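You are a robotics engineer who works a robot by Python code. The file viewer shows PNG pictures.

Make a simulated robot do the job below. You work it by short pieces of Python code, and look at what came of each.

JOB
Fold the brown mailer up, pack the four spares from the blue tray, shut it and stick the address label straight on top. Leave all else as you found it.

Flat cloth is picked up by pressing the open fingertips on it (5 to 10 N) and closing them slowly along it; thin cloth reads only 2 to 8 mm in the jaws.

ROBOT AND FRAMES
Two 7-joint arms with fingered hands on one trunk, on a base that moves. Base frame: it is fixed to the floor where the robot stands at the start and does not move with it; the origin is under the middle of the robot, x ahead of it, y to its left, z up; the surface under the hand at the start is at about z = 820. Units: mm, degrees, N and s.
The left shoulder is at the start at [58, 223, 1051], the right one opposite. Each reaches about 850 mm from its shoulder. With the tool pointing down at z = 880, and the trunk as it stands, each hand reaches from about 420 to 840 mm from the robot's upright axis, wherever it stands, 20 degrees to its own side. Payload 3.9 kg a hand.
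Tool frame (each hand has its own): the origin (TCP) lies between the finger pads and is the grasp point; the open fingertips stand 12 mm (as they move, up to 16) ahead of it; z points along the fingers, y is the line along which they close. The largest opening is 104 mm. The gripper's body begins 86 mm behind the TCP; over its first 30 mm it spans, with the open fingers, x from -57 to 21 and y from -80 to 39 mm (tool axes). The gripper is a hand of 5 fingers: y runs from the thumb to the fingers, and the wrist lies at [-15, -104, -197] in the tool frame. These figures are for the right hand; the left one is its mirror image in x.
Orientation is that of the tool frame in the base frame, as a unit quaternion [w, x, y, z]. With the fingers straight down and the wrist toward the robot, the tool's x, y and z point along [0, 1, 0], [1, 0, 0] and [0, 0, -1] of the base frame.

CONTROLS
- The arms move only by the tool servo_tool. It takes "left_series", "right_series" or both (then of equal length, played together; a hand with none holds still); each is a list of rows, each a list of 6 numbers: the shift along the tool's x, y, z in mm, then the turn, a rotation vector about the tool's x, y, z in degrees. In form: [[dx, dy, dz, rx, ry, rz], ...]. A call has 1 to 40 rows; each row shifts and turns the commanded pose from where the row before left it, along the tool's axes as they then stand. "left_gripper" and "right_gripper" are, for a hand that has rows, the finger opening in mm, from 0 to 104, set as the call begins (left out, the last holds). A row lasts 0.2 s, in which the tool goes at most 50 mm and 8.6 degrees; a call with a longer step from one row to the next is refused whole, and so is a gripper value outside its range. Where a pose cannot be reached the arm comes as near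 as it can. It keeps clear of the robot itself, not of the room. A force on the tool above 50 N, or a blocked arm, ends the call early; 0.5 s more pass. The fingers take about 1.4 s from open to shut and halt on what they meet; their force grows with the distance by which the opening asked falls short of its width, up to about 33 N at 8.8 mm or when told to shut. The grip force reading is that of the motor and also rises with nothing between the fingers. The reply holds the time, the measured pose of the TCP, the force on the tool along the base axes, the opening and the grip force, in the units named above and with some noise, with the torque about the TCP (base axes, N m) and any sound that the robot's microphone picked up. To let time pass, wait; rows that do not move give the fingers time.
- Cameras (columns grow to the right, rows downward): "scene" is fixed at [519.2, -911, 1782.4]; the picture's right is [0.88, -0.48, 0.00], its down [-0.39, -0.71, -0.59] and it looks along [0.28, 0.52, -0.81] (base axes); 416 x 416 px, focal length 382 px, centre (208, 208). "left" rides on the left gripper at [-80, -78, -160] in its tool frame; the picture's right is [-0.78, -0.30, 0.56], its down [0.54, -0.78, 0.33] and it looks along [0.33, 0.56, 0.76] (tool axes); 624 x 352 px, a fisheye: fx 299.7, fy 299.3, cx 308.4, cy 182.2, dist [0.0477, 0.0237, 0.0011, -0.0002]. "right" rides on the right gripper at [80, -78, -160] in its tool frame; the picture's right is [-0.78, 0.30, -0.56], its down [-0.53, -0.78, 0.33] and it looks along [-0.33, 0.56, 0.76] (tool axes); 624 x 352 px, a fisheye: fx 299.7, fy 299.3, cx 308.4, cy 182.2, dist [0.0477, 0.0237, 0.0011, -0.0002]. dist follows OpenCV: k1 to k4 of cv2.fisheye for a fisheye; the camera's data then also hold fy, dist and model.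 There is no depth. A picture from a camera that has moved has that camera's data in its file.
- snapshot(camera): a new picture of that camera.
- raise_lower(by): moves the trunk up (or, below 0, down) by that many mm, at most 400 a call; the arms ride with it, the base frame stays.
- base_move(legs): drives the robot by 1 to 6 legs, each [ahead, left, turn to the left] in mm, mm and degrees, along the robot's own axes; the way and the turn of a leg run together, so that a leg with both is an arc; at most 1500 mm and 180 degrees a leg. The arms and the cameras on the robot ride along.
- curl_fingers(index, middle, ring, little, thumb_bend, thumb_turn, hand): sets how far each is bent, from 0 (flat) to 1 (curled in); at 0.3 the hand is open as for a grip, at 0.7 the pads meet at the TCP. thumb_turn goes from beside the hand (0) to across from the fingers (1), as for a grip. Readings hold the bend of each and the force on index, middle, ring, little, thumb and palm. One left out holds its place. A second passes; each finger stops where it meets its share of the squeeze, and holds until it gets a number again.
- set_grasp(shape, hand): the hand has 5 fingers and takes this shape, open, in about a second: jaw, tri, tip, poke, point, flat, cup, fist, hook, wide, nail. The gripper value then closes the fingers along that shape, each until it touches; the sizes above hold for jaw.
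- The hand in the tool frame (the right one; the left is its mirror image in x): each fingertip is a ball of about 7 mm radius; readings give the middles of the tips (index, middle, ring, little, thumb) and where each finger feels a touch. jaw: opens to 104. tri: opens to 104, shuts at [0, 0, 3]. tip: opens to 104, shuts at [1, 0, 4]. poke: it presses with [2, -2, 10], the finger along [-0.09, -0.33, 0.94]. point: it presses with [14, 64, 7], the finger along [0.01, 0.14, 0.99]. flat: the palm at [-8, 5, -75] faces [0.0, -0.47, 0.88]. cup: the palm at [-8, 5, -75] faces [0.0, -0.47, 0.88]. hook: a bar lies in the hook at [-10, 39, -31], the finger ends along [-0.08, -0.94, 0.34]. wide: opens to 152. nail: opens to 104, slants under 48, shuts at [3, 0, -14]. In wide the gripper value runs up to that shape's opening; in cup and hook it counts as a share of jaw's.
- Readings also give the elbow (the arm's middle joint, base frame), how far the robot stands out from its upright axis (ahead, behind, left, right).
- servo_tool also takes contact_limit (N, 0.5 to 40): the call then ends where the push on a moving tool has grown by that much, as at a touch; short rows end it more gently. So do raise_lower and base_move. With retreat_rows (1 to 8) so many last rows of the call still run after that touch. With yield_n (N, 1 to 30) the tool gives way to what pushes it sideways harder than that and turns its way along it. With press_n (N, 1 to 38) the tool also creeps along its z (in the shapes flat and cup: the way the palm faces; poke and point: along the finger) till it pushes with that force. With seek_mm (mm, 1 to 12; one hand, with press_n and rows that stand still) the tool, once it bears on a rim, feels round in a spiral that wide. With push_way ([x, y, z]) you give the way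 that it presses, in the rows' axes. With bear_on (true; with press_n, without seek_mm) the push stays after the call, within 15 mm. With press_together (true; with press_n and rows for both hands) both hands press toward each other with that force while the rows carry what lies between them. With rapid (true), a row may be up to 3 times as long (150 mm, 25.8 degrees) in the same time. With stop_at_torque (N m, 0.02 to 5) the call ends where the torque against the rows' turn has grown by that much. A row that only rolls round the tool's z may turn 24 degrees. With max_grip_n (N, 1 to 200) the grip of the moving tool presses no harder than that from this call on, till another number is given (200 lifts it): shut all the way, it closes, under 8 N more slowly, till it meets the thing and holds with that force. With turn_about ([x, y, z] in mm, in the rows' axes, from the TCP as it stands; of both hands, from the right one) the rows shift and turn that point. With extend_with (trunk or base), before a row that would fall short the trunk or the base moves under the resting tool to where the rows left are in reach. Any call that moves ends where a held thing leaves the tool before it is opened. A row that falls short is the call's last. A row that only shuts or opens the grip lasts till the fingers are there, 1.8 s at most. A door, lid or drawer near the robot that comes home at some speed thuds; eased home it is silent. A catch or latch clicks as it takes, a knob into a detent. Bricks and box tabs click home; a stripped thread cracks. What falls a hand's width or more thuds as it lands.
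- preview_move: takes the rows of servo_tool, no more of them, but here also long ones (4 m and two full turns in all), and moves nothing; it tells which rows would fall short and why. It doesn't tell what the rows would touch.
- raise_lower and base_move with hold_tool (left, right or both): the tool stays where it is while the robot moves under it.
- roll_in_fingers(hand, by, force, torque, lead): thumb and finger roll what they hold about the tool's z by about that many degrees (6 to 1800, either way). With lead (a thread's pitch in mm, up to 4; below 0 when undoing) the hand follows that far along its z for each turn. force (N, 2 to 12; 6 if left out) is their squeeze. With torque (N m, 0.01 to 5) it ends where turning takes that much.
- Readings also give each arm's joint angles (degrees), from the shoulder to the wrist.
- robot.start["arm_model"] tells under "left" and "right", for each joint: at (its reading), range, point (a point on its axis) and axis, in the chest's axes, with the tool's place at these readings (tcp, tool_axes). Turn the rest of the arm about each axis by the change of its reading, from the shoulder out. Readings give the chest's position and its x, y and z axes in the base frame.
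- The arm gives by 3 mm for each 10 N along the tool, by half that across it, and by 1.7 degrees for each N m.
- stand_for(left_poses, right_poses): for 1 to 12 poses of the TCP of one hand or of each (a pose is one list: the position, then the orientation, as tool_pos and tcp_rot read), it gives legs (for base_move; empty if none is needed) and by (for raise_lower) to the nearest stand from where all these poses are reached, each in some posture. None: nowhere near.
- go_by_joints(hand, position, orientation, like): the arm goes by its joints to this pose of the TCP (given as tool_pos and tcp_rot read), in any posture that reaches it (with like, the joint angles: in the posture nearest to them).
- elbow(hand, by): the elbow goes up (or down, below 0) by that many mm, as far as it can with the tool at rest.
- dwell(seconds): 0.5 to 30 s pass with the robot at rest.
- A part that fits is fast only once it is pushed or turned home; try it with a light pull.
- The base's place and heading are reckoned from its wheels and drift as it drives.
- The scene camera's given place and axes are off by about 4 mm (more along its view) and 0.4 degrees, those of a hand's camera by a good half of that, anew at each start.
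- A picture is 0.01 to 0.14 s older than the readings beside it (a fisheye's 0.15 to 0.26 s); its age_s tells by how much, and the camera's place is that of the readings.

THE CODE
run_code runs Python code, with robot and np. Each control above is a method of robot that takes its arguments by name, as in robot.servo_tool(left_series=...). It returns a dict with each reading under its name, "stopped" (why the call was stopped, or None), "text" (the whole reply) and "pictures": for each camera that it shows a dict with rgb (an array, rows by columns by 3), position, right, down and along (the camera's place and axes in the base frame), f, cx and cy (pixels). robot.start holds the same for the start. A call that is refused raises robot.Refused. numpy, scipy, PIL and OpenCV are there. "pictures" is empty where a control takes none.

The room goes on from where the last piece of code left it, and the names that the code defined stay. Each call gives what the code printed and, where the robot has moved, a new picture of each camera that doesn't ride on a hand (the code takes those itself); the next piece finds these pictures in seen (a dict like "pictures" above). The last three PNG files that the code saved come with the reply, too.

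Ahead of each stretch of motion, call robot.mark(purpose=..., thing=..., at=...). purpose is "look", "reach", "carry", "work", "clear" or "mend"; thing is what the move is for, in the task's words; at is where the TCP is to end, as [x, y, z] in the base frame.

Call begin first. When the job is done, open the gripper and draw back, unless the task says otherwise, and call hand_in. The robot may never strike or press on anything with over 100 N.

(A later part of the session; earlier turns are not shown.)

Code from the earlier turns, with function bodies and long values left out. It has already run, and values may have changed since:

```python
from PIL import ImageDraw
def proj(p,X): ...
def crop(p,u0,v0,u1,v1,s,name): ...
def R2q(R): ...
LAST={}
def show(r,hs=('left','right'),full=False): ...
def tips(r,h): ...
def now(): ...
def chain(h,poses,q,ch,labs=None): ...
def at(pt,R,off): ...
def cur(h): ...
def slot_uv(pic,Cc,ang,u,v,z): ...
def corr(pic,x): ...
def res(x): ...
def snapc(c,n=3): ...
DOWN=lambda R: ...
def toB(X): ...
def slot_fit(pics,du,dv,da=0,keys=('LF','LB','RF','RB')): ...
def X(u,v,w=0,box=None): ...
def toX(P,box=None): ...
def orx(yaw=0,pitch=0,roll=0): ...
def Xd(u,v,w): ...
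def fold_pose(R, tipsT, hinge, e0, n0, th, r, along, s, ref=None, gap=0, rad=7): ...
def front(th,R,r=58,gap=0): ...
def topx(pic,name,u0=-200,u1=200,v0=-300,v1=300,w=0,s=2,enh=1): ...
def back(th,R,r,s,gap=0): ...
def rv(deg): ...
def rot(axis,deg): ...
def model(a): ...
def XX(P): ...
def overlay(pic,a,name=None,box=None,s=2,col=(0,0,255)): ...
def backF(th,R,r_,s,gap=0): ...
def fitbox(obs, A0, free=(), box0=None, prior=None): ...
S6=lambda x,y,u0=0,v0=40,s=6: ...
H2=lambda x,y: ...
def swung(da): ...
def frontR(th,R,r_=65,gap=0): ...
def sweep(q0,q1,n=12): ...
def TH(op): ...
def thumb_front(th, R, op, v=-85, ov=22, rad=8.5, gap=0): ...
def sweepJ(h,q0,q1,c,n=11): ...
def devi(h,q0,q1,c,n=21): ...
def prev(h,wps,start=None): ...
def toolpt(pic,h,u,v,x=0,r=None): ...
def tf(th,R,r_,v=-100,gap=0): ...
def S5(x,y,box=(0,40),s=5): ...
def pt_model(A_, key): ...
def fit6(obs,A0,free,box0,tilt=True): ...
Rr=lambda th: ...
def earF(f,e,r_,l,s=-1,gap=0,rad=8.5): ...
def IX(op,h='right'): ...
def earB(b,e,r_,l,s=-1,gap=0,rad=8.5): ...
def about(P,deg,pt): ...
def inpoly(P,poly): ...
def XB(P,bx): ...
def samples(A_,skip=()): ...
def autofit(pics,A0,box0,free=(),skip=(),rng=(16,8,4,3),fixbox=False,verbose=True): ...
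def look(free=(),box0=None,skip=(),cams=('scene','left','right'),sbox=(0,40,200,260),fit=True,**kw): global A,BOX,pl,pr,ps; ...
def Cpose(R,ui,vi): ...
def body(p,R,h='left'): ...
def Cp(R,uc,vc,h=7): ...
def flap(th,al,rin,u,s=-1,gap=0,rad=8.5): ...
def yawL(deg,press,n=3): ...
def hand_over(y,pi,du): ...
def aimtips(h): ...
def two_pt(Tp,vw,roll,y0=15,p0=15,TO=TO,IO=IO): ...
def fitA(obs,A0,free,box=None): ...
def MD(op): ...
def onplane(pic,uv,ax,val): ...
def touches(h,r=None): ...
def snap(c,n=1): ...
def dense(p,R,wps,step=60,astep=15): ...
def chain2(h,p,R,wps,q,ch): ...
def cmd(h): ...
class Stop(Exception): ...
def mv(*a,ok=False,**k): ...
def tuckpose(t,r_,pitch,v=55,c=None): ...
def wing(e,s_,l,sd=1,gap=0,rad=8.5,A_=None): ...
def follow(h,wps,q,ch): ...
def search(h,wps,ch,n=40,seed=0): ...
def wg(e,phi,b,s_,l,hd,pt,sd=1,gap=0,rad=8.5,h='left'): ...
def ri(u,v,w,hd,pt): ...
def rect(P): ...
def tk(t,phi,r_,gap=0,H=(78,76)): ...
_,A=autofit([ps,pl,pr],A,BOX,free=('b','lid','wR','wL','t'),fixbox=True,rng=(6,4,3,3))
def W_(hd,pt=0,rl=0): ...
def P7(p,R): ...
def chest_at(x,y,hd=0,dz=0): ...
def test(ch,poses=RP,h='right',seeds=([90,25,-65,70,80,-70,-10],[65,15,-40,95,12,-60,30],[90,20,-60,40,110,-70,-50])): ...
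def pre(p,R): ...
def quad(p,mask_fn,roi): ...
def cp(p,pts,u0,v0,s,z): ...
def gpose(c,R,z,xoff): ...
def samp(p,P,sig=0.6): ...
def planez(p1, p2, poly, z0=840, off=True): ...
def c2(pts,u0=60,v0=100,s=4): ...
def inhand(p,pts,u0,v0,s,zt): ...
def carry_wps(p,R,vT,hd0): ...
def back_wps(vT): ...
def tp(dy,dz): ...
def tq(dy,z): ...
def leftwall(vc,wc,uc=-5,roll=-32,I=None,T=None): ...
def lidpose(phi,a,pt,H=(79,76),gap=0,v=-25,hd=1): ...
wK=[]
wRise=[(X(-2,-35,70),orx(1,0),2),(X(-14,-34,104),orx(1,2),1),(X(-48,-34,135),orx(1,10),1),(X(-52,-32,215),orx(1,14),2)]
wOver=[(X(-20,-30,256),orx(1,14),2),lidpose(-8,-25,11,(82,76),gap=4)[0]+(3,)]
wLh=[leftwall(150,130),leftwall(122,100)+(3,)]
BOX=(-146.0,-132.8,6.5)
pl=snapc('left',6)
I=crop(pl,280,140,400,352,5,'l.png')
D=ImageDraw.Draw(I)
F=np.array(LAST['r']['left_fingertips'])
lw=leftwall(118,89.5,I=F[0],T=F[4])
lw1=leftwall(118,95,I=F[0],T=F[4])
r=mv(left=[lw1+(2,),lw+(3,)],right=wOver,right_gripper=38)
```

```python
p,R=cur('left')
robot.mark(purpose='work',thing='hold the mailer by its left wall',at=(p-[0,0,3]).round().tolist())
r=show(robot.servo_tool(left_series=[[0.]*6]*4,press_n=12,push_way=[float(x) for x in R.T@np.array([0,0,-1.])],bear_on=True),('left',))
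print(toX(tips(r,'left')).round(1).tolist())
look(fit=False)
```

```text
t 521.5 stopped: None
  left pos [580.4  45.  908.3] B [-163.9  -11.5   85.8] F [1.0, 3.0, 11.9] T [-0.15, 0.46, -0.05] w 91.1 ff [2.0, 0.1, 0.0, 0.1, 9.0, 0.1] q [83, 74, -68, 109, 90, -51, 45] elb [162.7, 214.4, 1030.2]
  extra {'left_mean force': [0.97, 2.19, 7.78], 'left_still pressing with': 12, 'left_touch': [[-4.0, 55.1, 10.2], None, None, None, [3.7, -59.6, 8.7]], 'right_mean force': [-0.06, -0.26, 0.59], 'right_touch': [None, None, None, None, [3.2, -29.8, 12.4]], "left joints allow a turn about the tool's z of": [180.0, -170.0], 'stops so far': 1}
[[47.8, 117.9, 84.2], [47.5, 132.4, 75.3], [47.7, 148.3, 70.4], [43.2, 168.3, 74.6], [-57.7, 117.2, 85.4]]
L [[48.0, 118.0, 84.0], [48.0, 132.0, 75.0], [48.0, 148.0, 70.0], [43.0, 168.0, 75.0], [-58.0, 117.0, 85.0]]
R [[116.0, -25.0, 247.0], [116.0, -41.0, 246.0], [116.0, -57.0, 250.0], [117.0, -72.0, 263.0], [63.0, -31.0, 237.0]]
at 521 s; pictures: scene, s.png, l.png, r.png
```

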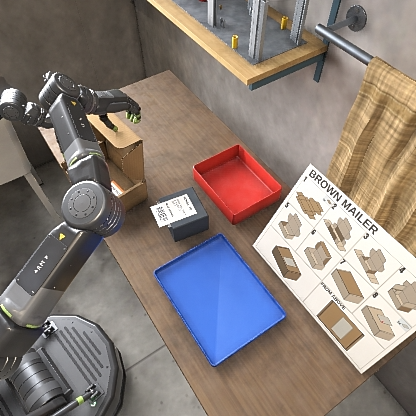

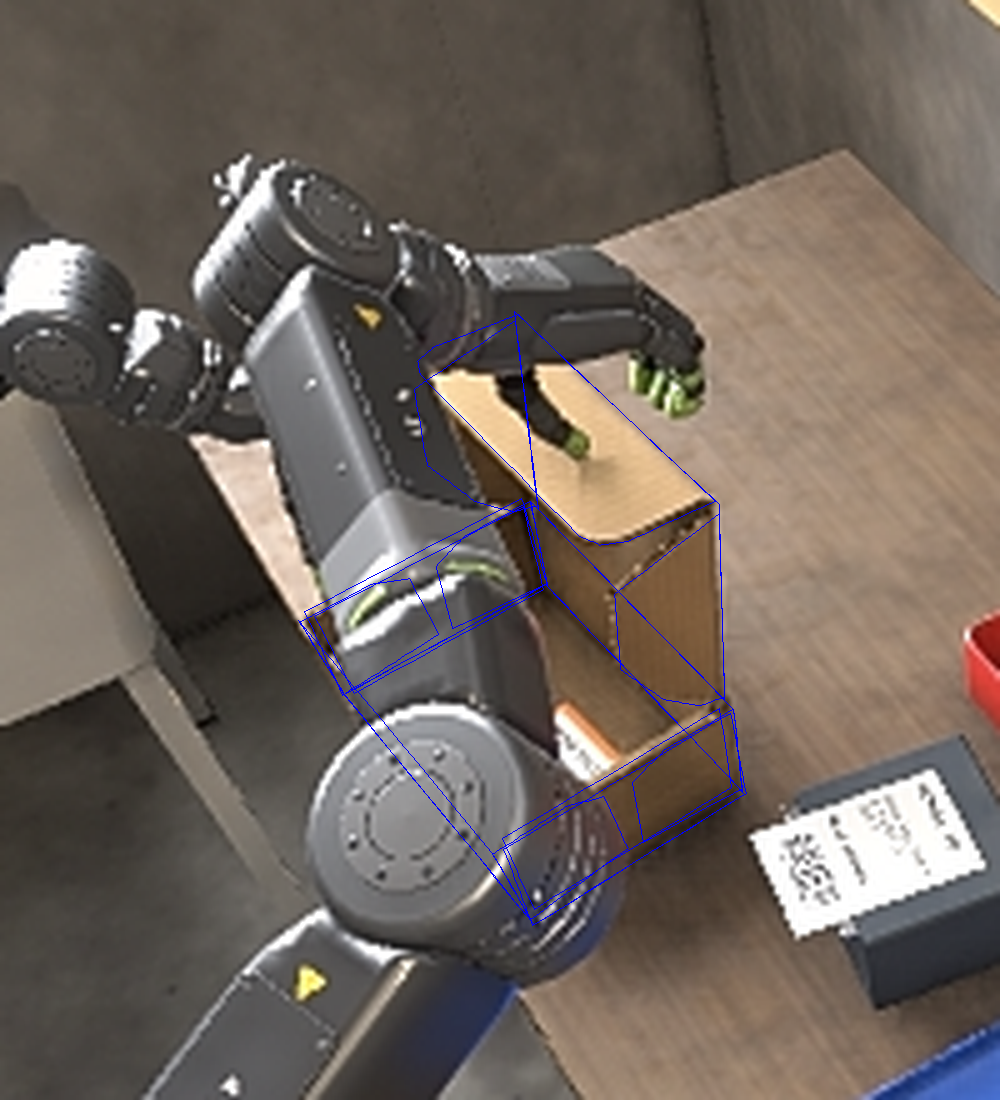

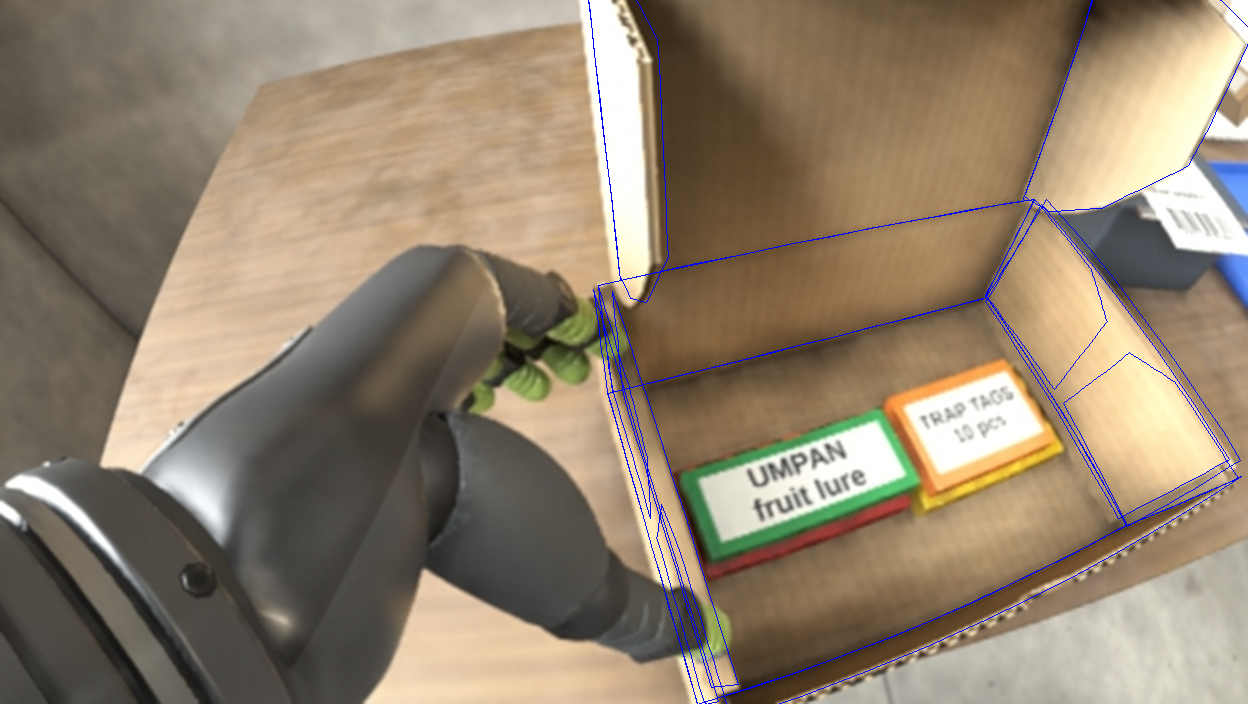

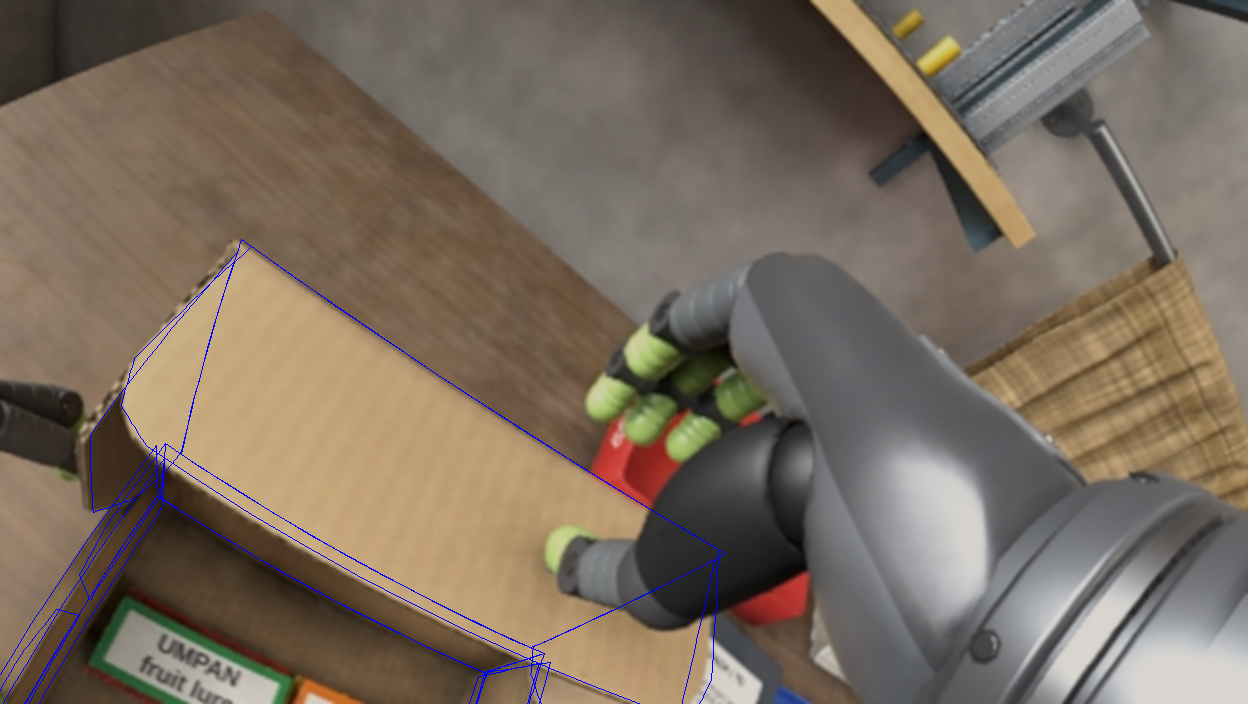

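```python
w1=[lidpose(-8,2,10,(82,76),gap=3)[0]+(2,),lidpose(-8,17,10,(82,76),gap=1.5)[0]+(2,)]+wK[1:4]
robot.mark(purpose='work',thing='lid of the mailer',at=w1[-1][0].round().tolist())
r=mv(right=w1)
print(toX(tips(r,'left')).round(1).tolist(), r['left_wrist_force'],r['left_finger forces'])
A.update(b=90,lid=28,t=124)
look(free=('lid','t'),rng=(8,5,3,3))
print(BOX,A)
```

```text
t 524.1 stopped: None
  right pos [ 616.1 -105.1 1008.5] B [-141.7 -164.2  186. ] F [1.6, 0.7, 2.5] T [0.01, -0.02, 0.01] w 38.4 ff [1.6, 1.2, 0.6, 0.0, 1.2, 0.0] q [121, 0, -95, 101, 47, -96, 103] elb [542.2, -444.2, 1173.1]
  extra {'left_still pressing with': 12, 'left_touch': [[-2.8, 56.3, 10.4], None, None, None, [3.9, -58.7, 8.9]], 'right_touch': [[6.4, 21.5, 3.6], [-11.1, 21.8, 3.3], [-27.6, 21.0, -0.6], None, [-0.4, -24.6, 9.0]], "right joints allow a turn about the tool's z of": [60.0, -190.0], 'stops so far': 1}
   err right [ 1.6 -0.4  0.7] 0.4
[[48.4, 118.4, 83.9], [48.1, 132.9, 75.0], [48.2, 148.8, 70.1], [45.0, 169.3, 76.1], [-55.8, 117.5, 84.5]] [-0.4, 1.4, 11.3] [1.6, 0.0, 0.0, 0.0, 9.6, 0.0]
box [-145.4 -131.7    6.4] {'lid': 26.6, 't': 126.6} n [53, 115, 54] med res 0.82
L [[47.0, 118.0, 84.0], [47.0, 132.0, 75.0], [47.0, 148.0, 70.0], [44.0, 168.0, 76.0], [-57.0, 116.0, 84.0]]
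R [[26.0, -26.0, 196.0], [26.0, -43.0, 195.0], [25.0, -60.0, 198.0], [21.0, -75.0, 210.0], [-23.0, -33.0, 170.0]]
(-145.3863638959492, -131.70809312899019, 6.381192649715682) {'b': 90, 'lid': 26.637621524531465, 'f': 84.89473227646968, 'efR': 92, 'ebR': 91, 'ebL': 90, 'oR': 89.10947168472839, 'iR': 180, 'efL': 90, 'oL': 90, 'iL': 180, 't': 126.56966250690635, 'wL': 90.64620806815383, 'wR': 87.61058437558485}
at 524 s; pictures: scene, s.png, l.png, r.png
```

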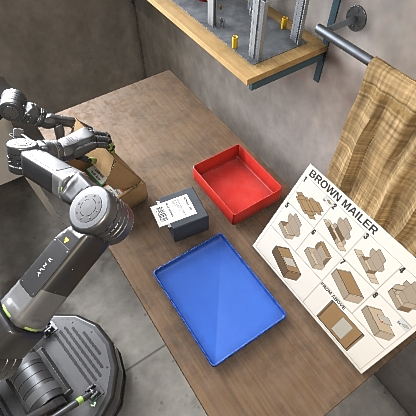

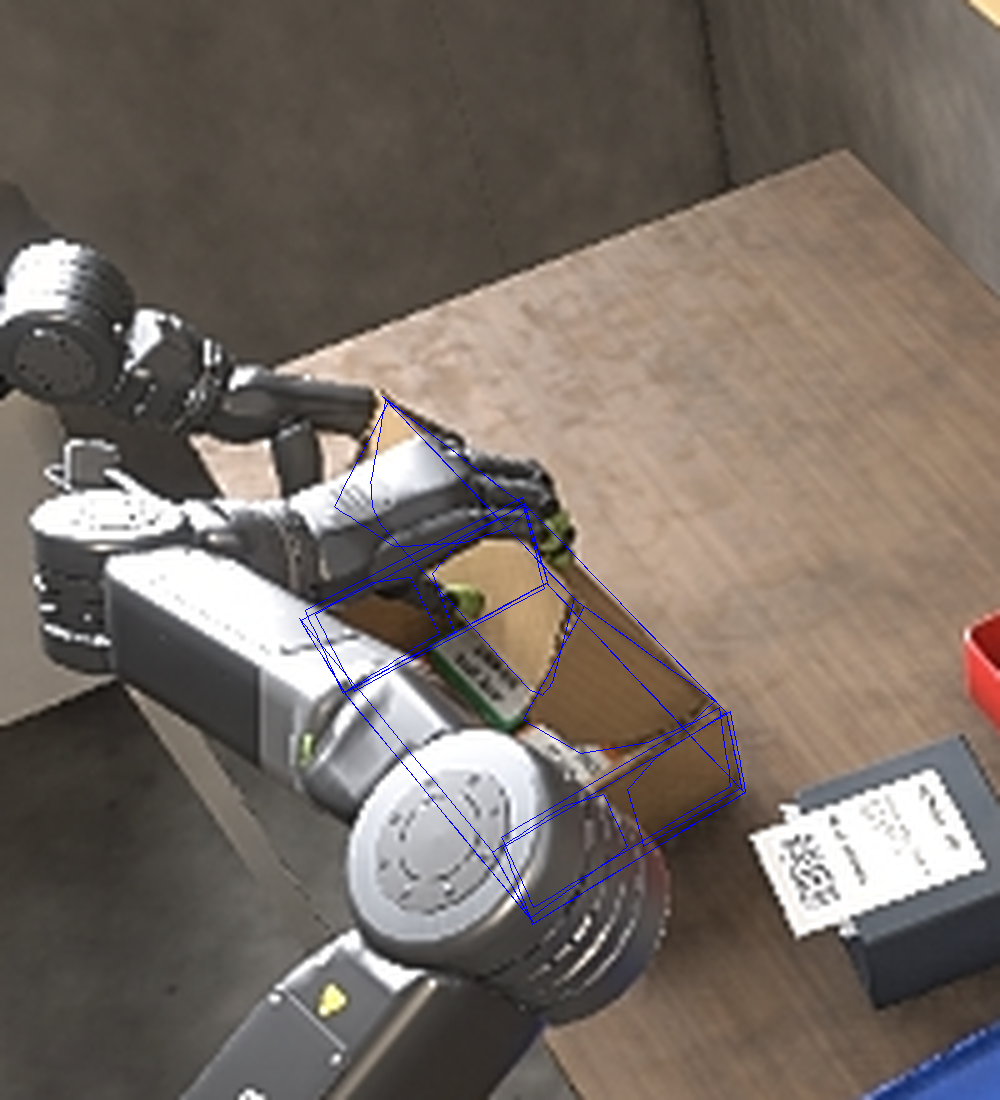

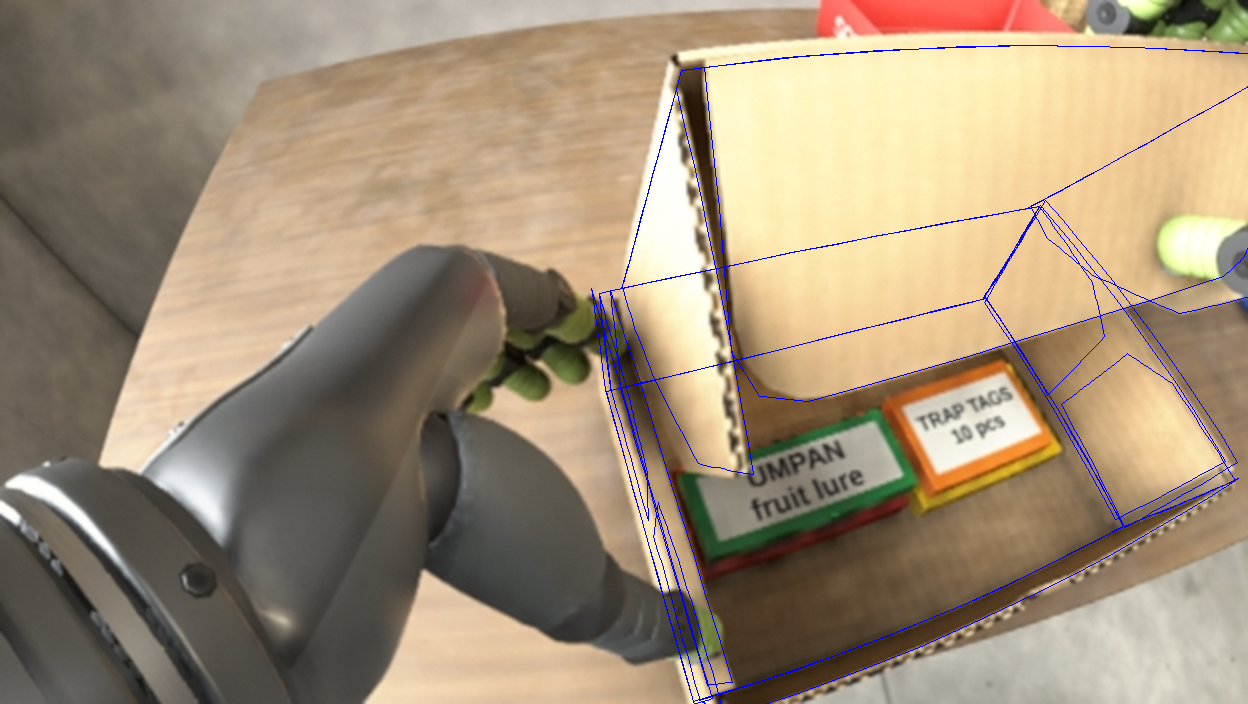

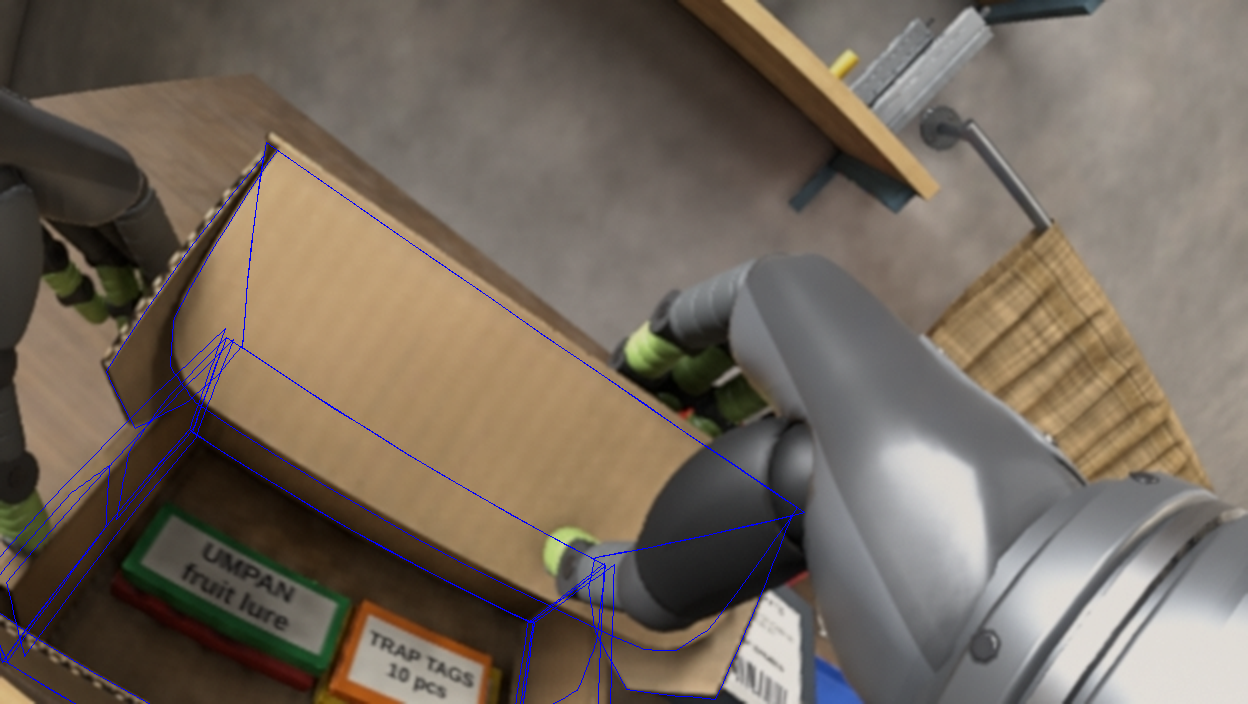

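```python
BOX=(-146.0,-132.3,6.5)
w2=[lidpose(phi,a,pt,(78,76))[0]+(2,) for phi,a,pt in [(40,22,34),(50,23,40),(60,24,44),(67,25,44)]]
robot.mark(purpose='work',thing='lid of the mailer',at=w2[-1][0].round().tolist())
r=mv(right=w2,contact_limit=7,ok=True)
print(toX(tips(r,'left')).round(1).tolist(), r['left_wrist_force'],r['left_finger forces'])
A.update(b=90,lid=66,t=107)
look(free=('lid','t'),rng=(8,5,3,3),fixbox=True)
print(BOX,A)
```

```text
t 528.2 stopped: None
  right pos [ 561.2 -114.3  940.5] B [-197.2 -168.5  118. ] F [-0.3, -1.9, 1.6] T [0.01, -0.03, -0.05] w 38.4 ff [1.4, 1.1, 0.0, 0.1, 1.0, 0.0] q [111, -9, -106, 112, 26, -115, 118] elb [537.5, -396.1, 1116.5]
  extra {'left_still pressing with': 12, 'left_touch': [[-3.1, 55.7, 9.5], None, None, None, [3.4, -57.8, 9.5]], 'right_touch': [[5.9, 19.7, 6.1], [-11.2, 19.7, 5.4], None, None, [0.8, -22.2, 7.7]], "right joints allow a turn about the tool's z of": [20.0, -110.0], 'stops so far': 1}
   err right [0.  0.7 0.4] 0.2
[[46.2, 118.5, 84.5], [45.9, 133.0, 75.6], [46.1, 148.9, 70.7], [43.0, 169.3, 76.7], [-58.0, 118.0, 85.3]] [0.3, 3.5, 12.2] [1.6, 0.1, 0.0, 0.0, 10.9, 0.1]
box [-146.  -132.3    6.5] {'lid': 69.3, 't': 107.2} n [18, 84, 34] med res 0.71
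L [[46.0, 118.0, 85.0], [46.0, 133.0, 76.0], [46.0, 149.0, 71.0], [43.0, 169.0, 77.0], [-58.0, 118.0, 85.0]]
R [[-34.0, -24.0, 133.0], [-33.0, -41.0, 133.0], [-35.0, -57.0, 137.0], [-41.0, -72.0, 147.0], [-72.0, -31.0, 96.0]]
(-146.00191589581075, -132.3012728594335, 6.504176302741853) {'b': 90, 'lid': 69.28823978620413, 'f': 84.89473227646968, 'efR': 92, 'ebR': 91, 'ebL': 90, 'oR': 89.10947168472839, 'iR': 180, 'efL': 90, 'oL': 90, 'iL': 180, 't': 107.2015442258512, 'wL': 90.64620806815383, 'wR': 87.61058437558485}
at 528 s; pictures: scene, s.png, l.png, r.png
```

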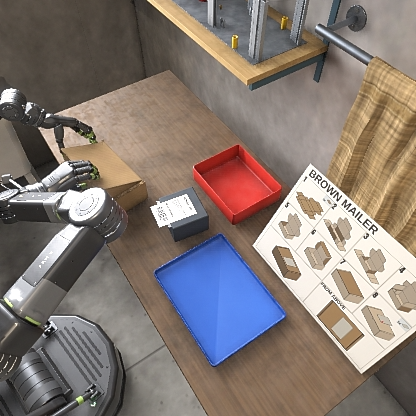

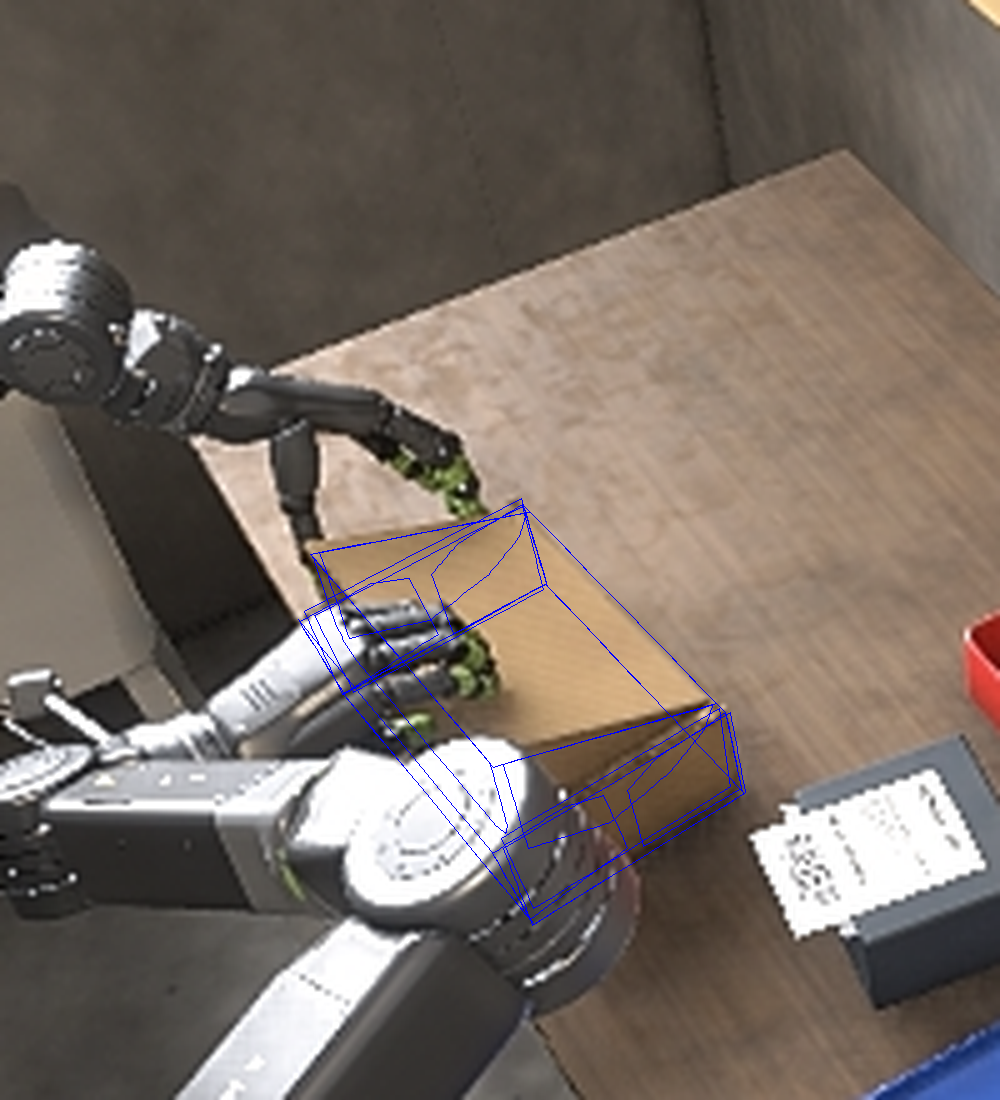

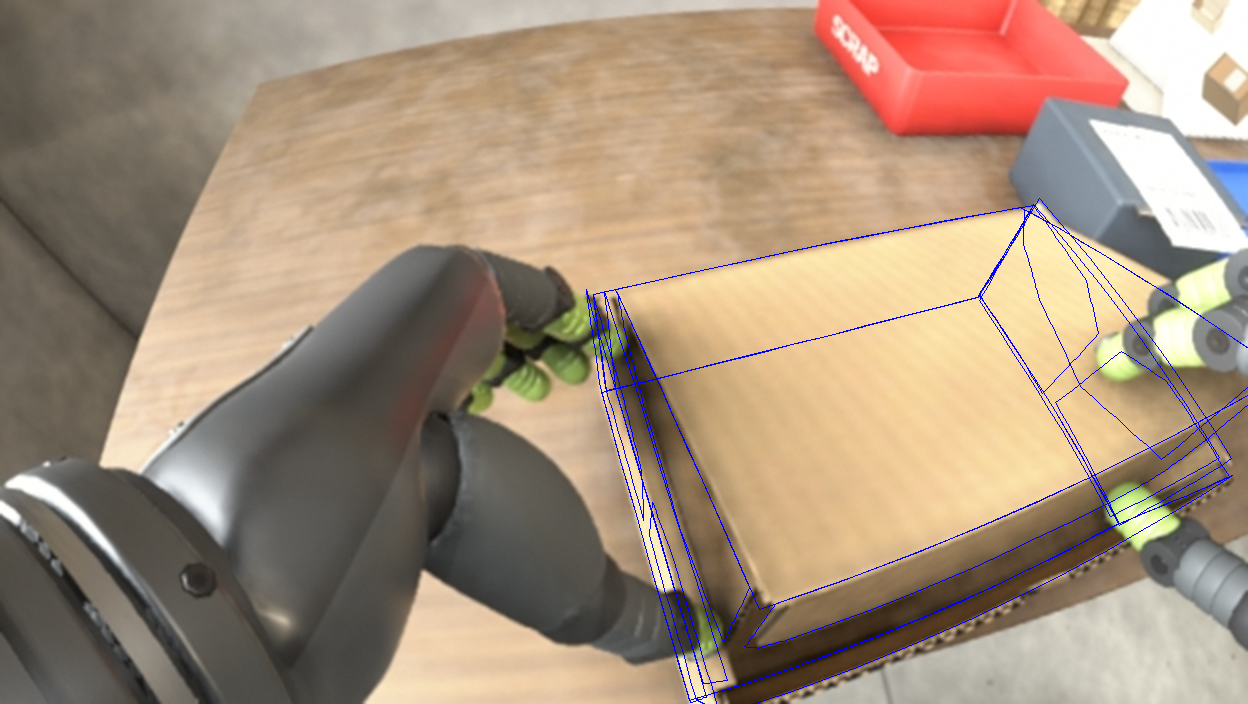

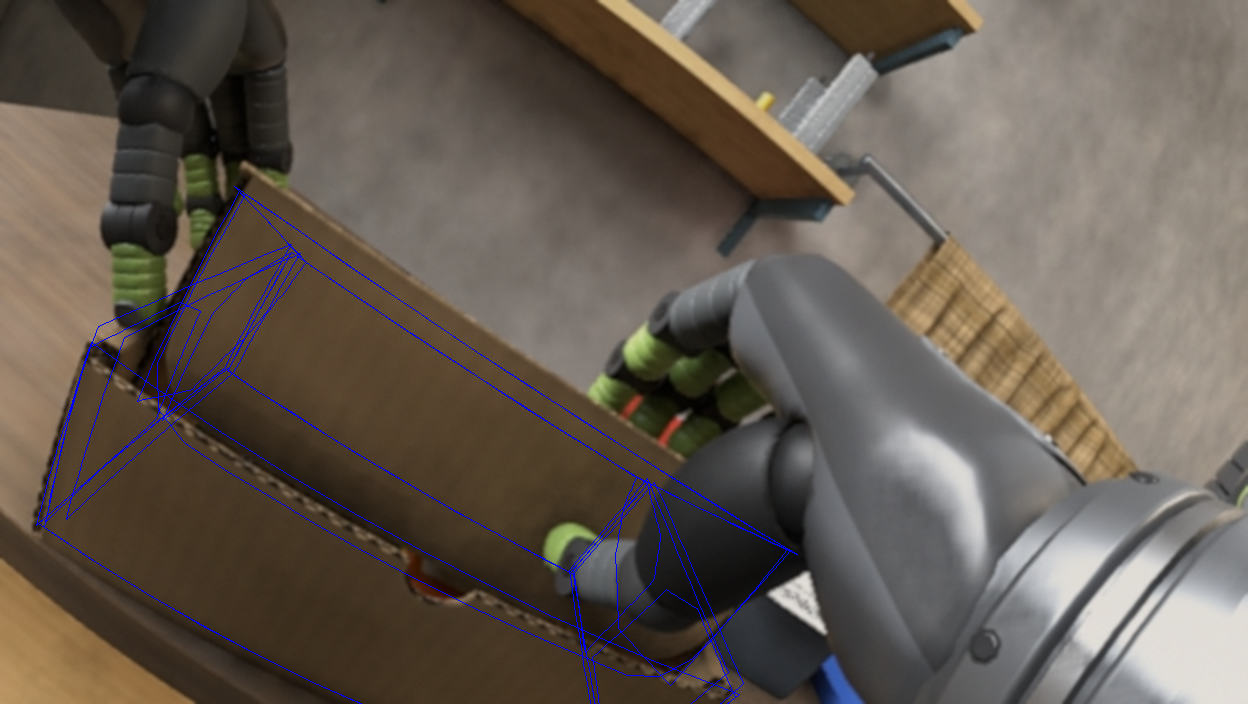

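```python
w3=[]
for phi,a,pt in [(72,26,34),(77,27,23),(83,28,12),(88,29,5)]:
    wp,inf=lidpose(phi,a,pt,(78,76)); w3.append(wp+(2,)); print(phi,inf)
robot.mark(purpose='work',thing='lid of the mailer',at=lidpose(91,29,5,(78,76))[0][0].round().tolist())
r=mv(right=w3,ok=True)
print(r.get('heard'),toX(tips(r,'right')).round(1).tolist())
if not r['stopped'] and r['right_wrist_force'][2]<7:
    r=mv(right=[lidpose(94,29,5,(78,76))[0]+(5,)],contact_limit=4,ok=True)
    print(r.get('heard'),toX(tips(r,'right')).round(1).tolist())
A.update(b=90,lid=90,t=93)
look(fit=False)
```

```text
72 {'I': array([-37., 122.]), 'T': array([-82.,  95.]), 't': 91, 'r': 33, 'E': array([-86.,  52.])}
77 {'I': array([-40., 112.]), 'T': array([-89.,  93.]), 't': 70, 'r': 27, 'E': array([-109.,   48.])}
83 {'I': array([-42.,  99.]), 'T': array([-94.,  90.]), 't': 38, 'r': 24, 'E': array([-134.,   56.])}
88 {'I': array([-43.,  89.]), 'T': array([-95.,  86.]), 't': 11, 'r': 24, 'E': array([-145.,   70.])}
t 531.1 stopped: None
  right pos [ 547.8 -118.5  913.2] B [-210.9 -171.5   90.7] F [-0.2, -0.1, 2.2] T [0.04, -0.02, 0.01] w 39.0 ff [1.1, 0.0, 0.1, 0.0, 0.1, 0.0] q [107, -1, -88, 102, 57, -100, 102] elb [557.3, -433.6, 1098.2]
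  extra {'left_still pressing with': 12, 'left_touch': [[-5.4, 53.8, 9.7], None, None, None, [1.5, -58.1, 9.7]], 'right_touch': [[9.8, 27.1, 12.8], None, None, None, None], "right joints allow a turn about the tool's z of": [70.0, -200.0], 'stops so far': 1}
   err right [ 0.  -0.7  0.2] 0.3
None [[-43.5, -25.2, 89.0], [-43.0, -42.5, 88.7], [-41.5, -58.1, 93.4], [-39.9, -73.4, 105.4], [-96.0, -32.4, 84.9]]
t 532.6 stopped: stopped in row 5 (right hand): the force on the tool changed by as much as was asked; the commanded pose now lies on the row's line, as far along as the tool got
  right pos [ 547.2 -117.1  906.9] B [-211.4 -170.1   84.4] F [1.0, -0.4, 1.1] T [0.03, -0.02, -0.03] w 39.3 ff [1.4, 0.1, 0.0, 0.0, 0.1, 0.0] q [107, -1, -89, 103, 56, -100, 103] elb [560.8, -436.3, 1095.4]
  extra {'left_still pressing with': 12, 'left_touch': [[-4.2, 53.1, 10.5], None, None, None, [1.3, -58.3, 9.0]], 'right_touch': [[9.7, 26.6, 12.3], None, None, None, None], "right joints allow a turn about the tool's z of": [70.0, -200.0], 'stops so far': 1, 'stopped in row 5 (right hand)': "the force on the tool changed by as much as was asked; the commanded pose now lies on the row's line, as far along as the tool got"}
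   err right [0.1 0.9 6.5] 0.3
None [[-43.8, -23.7, 83.0], [-42.1, -40.9, 83.0], [-41.9, -56.6, 87.2], [-40.3, -72.0, 99.2], [-96.3, -30.8, 78.4]]
L [[44.0, 119.0, 84.0], [46.0, 135.0, 75.0], [47.0, 150.0, 70.0], [43.0, 171.0, 76.0], [-58.0, 119.0, 84.0]]
R [[-44.0, -24.0, 83.0], [-42.0, -41.0, 83.0], [-42.0, -57.0, 87.0], [-40.0, -72.0, 99.0], [-96.0, -31.0, 78.0]]
at 533 s; pictures: scene, s.png, l.png, r.png
```

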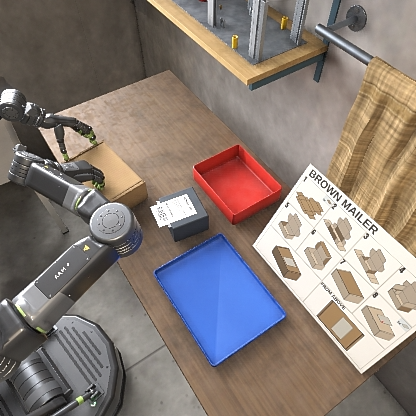

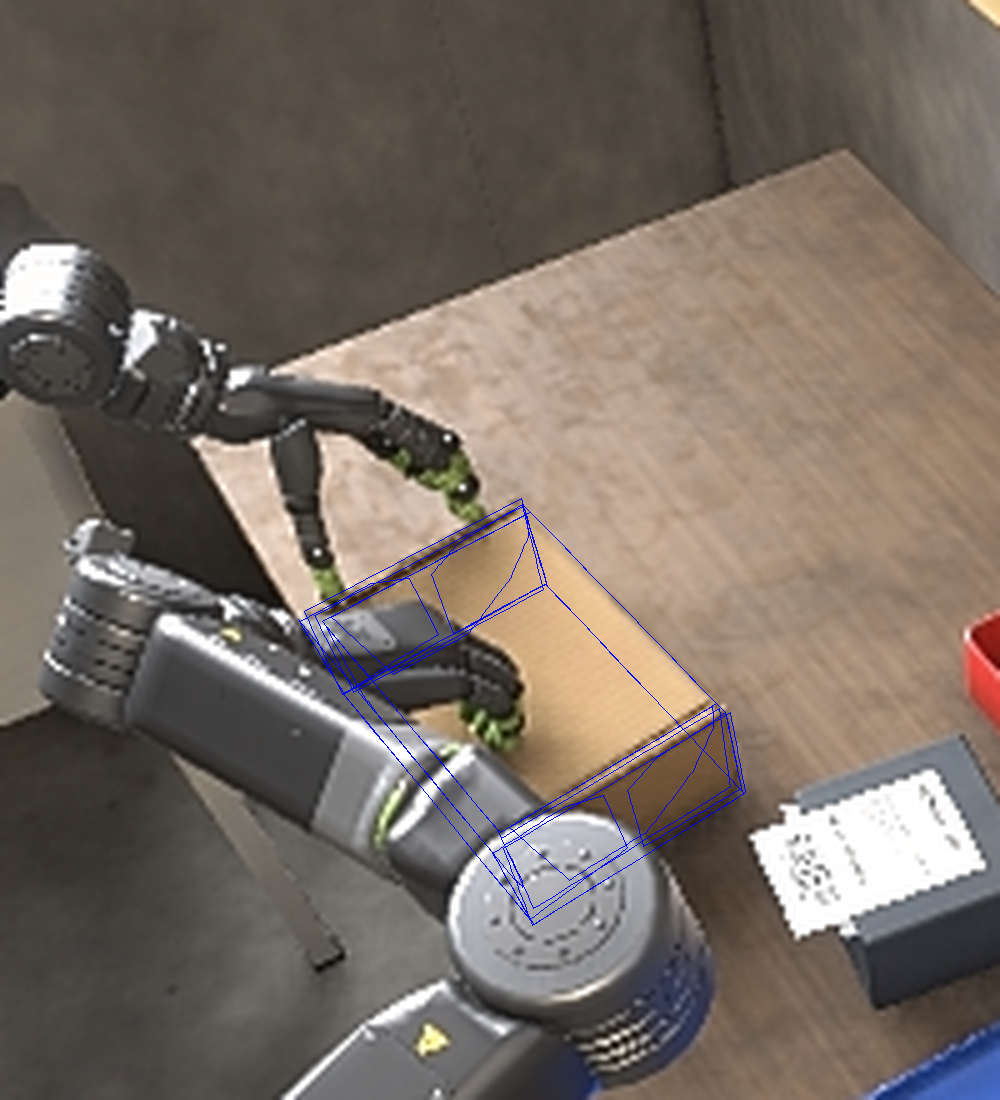

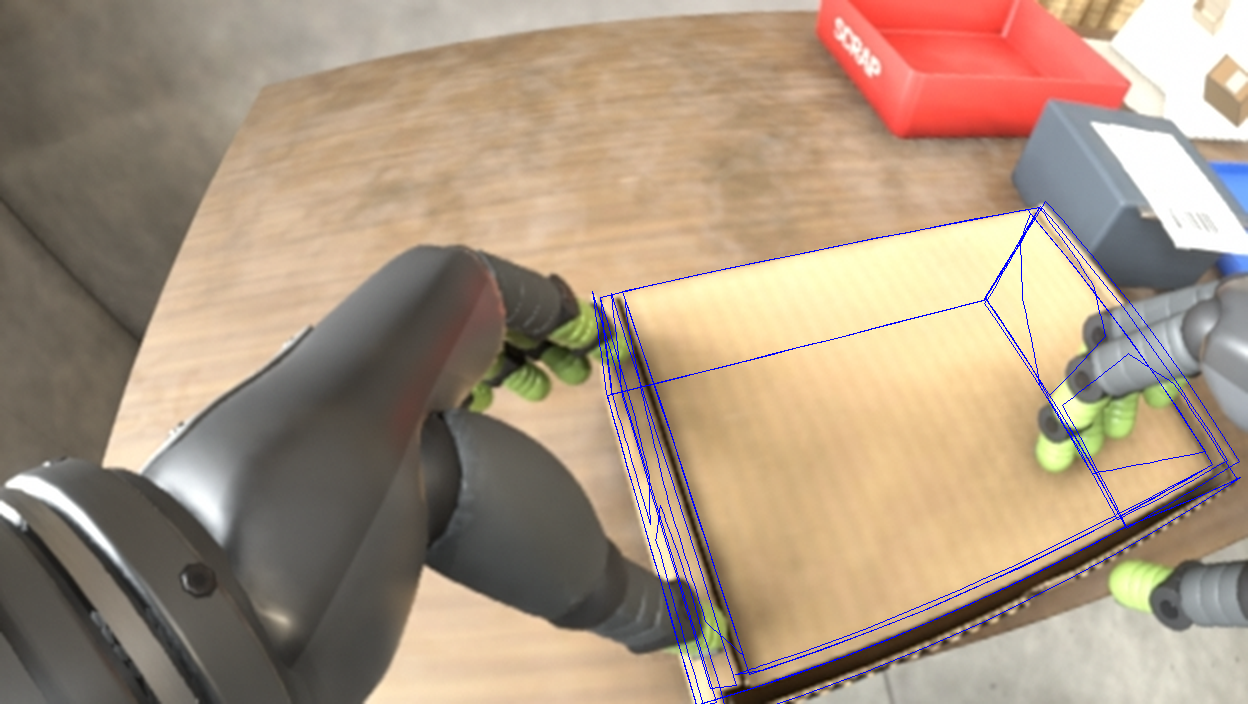

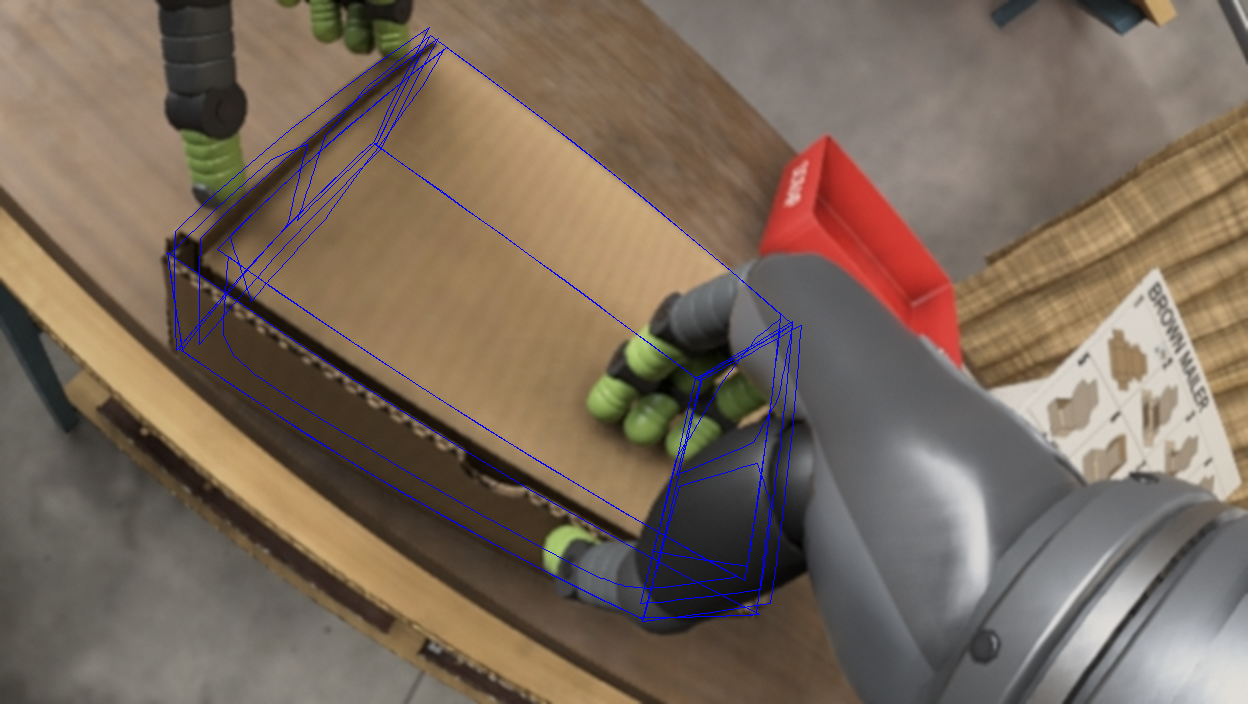

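```python
p,R=cur('right')
robot.mark(purpose='work',thing='press the lid home',at=(p-[0,0,2]).round().tolist())
r=show(robot.servo_tool(right_series=[[0.]*6]*8,press_n=9),('right',))
print(r.get('heard'),toX(tips(r,'right')).round(1).tolist())
s0=cmd('right')
r=mv(right=[(p+[0,0,12],R,5),(p+[0,0,12],R,3)],start={'right':s0},ok=True)
print(r.get('heard'),toX(tips(r,'right')).round(1).tolist())
A.update(lid=87)
look(free=('lid',),fixbox=True,rng=(8,5,3,3))
```

```text
t 534.7 stopped: None
  right pos [ 547.5 -116.1  907.3] B [-211.  -169.1   84.8] F [-0.9, 0.9, 9.1] T [0.03, -0.27, 0.05] w 39.3 ff [3.0, 6.5, 0.0, 0.0, 0.0, 0.0] q [107, -1, -89, 103, 56, -100, 103] elb [560.3, -436.3, 1092.1]
  extra {'left_mean force': [-1.35, 5.18, 11.43], 'left_still pressing with': 12, 'left_touch': [[-4.6, 54.3, 9.8], None, None, None, [2.5, -58.5, 9.2]], 'right_mean force': [-0.25, 0.33, 7.78], 'right_touch': [[9.2, 27.0, 12.5], [-9.0, 24.0, 11.9], None, None, None], "right joints allow a turn about the tool's z of": [70.0, -200.0], 'stops so far': 1}
None [[-42.6, -23.6, 82.7], [-42.4, -38.6, 83.9], [-41.3, -55.7, 87.8], [-39.9, -71.1, 99.7], [-95.7, -29.9, 78.5]]
cmd offset right [ 0.5 -1.3 -4.6  0.1  0.7 -0.6]
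t 536.9 stopped: None
  right pos [ 548.4 -117.   918.5] B [-210.1 -170.1   96. ] F [0.3, -0.6, 0.3] T [0.0, -0.03, 0.0] w 39.7 ff [0.7, 0.0, 0.0, 0.0, 0.0, 0.0] q [108, -1, -87, 102, 57, -101, 101] elb [560.3, -435.0, 1099.6]
  extra {'left_mean force': [-1.97, 4.87, 11.61], 'left_still pressing with': 12, 'left_touch': [[-5.0, 53.9, 10.2], None, None, None, [1.7, -58.3, 8.9]], 'right_mean force': [0.05, -0.14, 0.59], 'right_touch': [[10.0, 27.1, 12.0], None, None, None, None], "right joints allow a turn about the tool's z of": [70.0, -190.0], 'stops so far': 1}
   err right [ 1.2  0.1 -0.4] 0.4
None [[-42.9, -22.9, 94.1], [-41.2, -40.2, 95.1], [-40.5, -56.6, 98.9], [-38.9, -71.9, 110.9], [-95.1, -31.1, 90.0]]
box [-146.  -132.3    6.5] {'lid': 82.6} n [16, 78, 37] med res 0.6
L [[46.0, 119.0, 85.0], [46.0, 135.0, 76.0], [47.0, 150.0, 70.0], [43.0, 171.0, 76.0], [-58.0, 119.0, 84.0]]
R [[-43.0, -23.0, 94.0], [-41.0, -40.0, 95.0], [-41.0, -57.0, 99.0], [-39.0, -72.0, 111.0], [-95.0, -31.0, 90.0]]
at 537 s; pictures: scene, s.png, l.png, r.png
```

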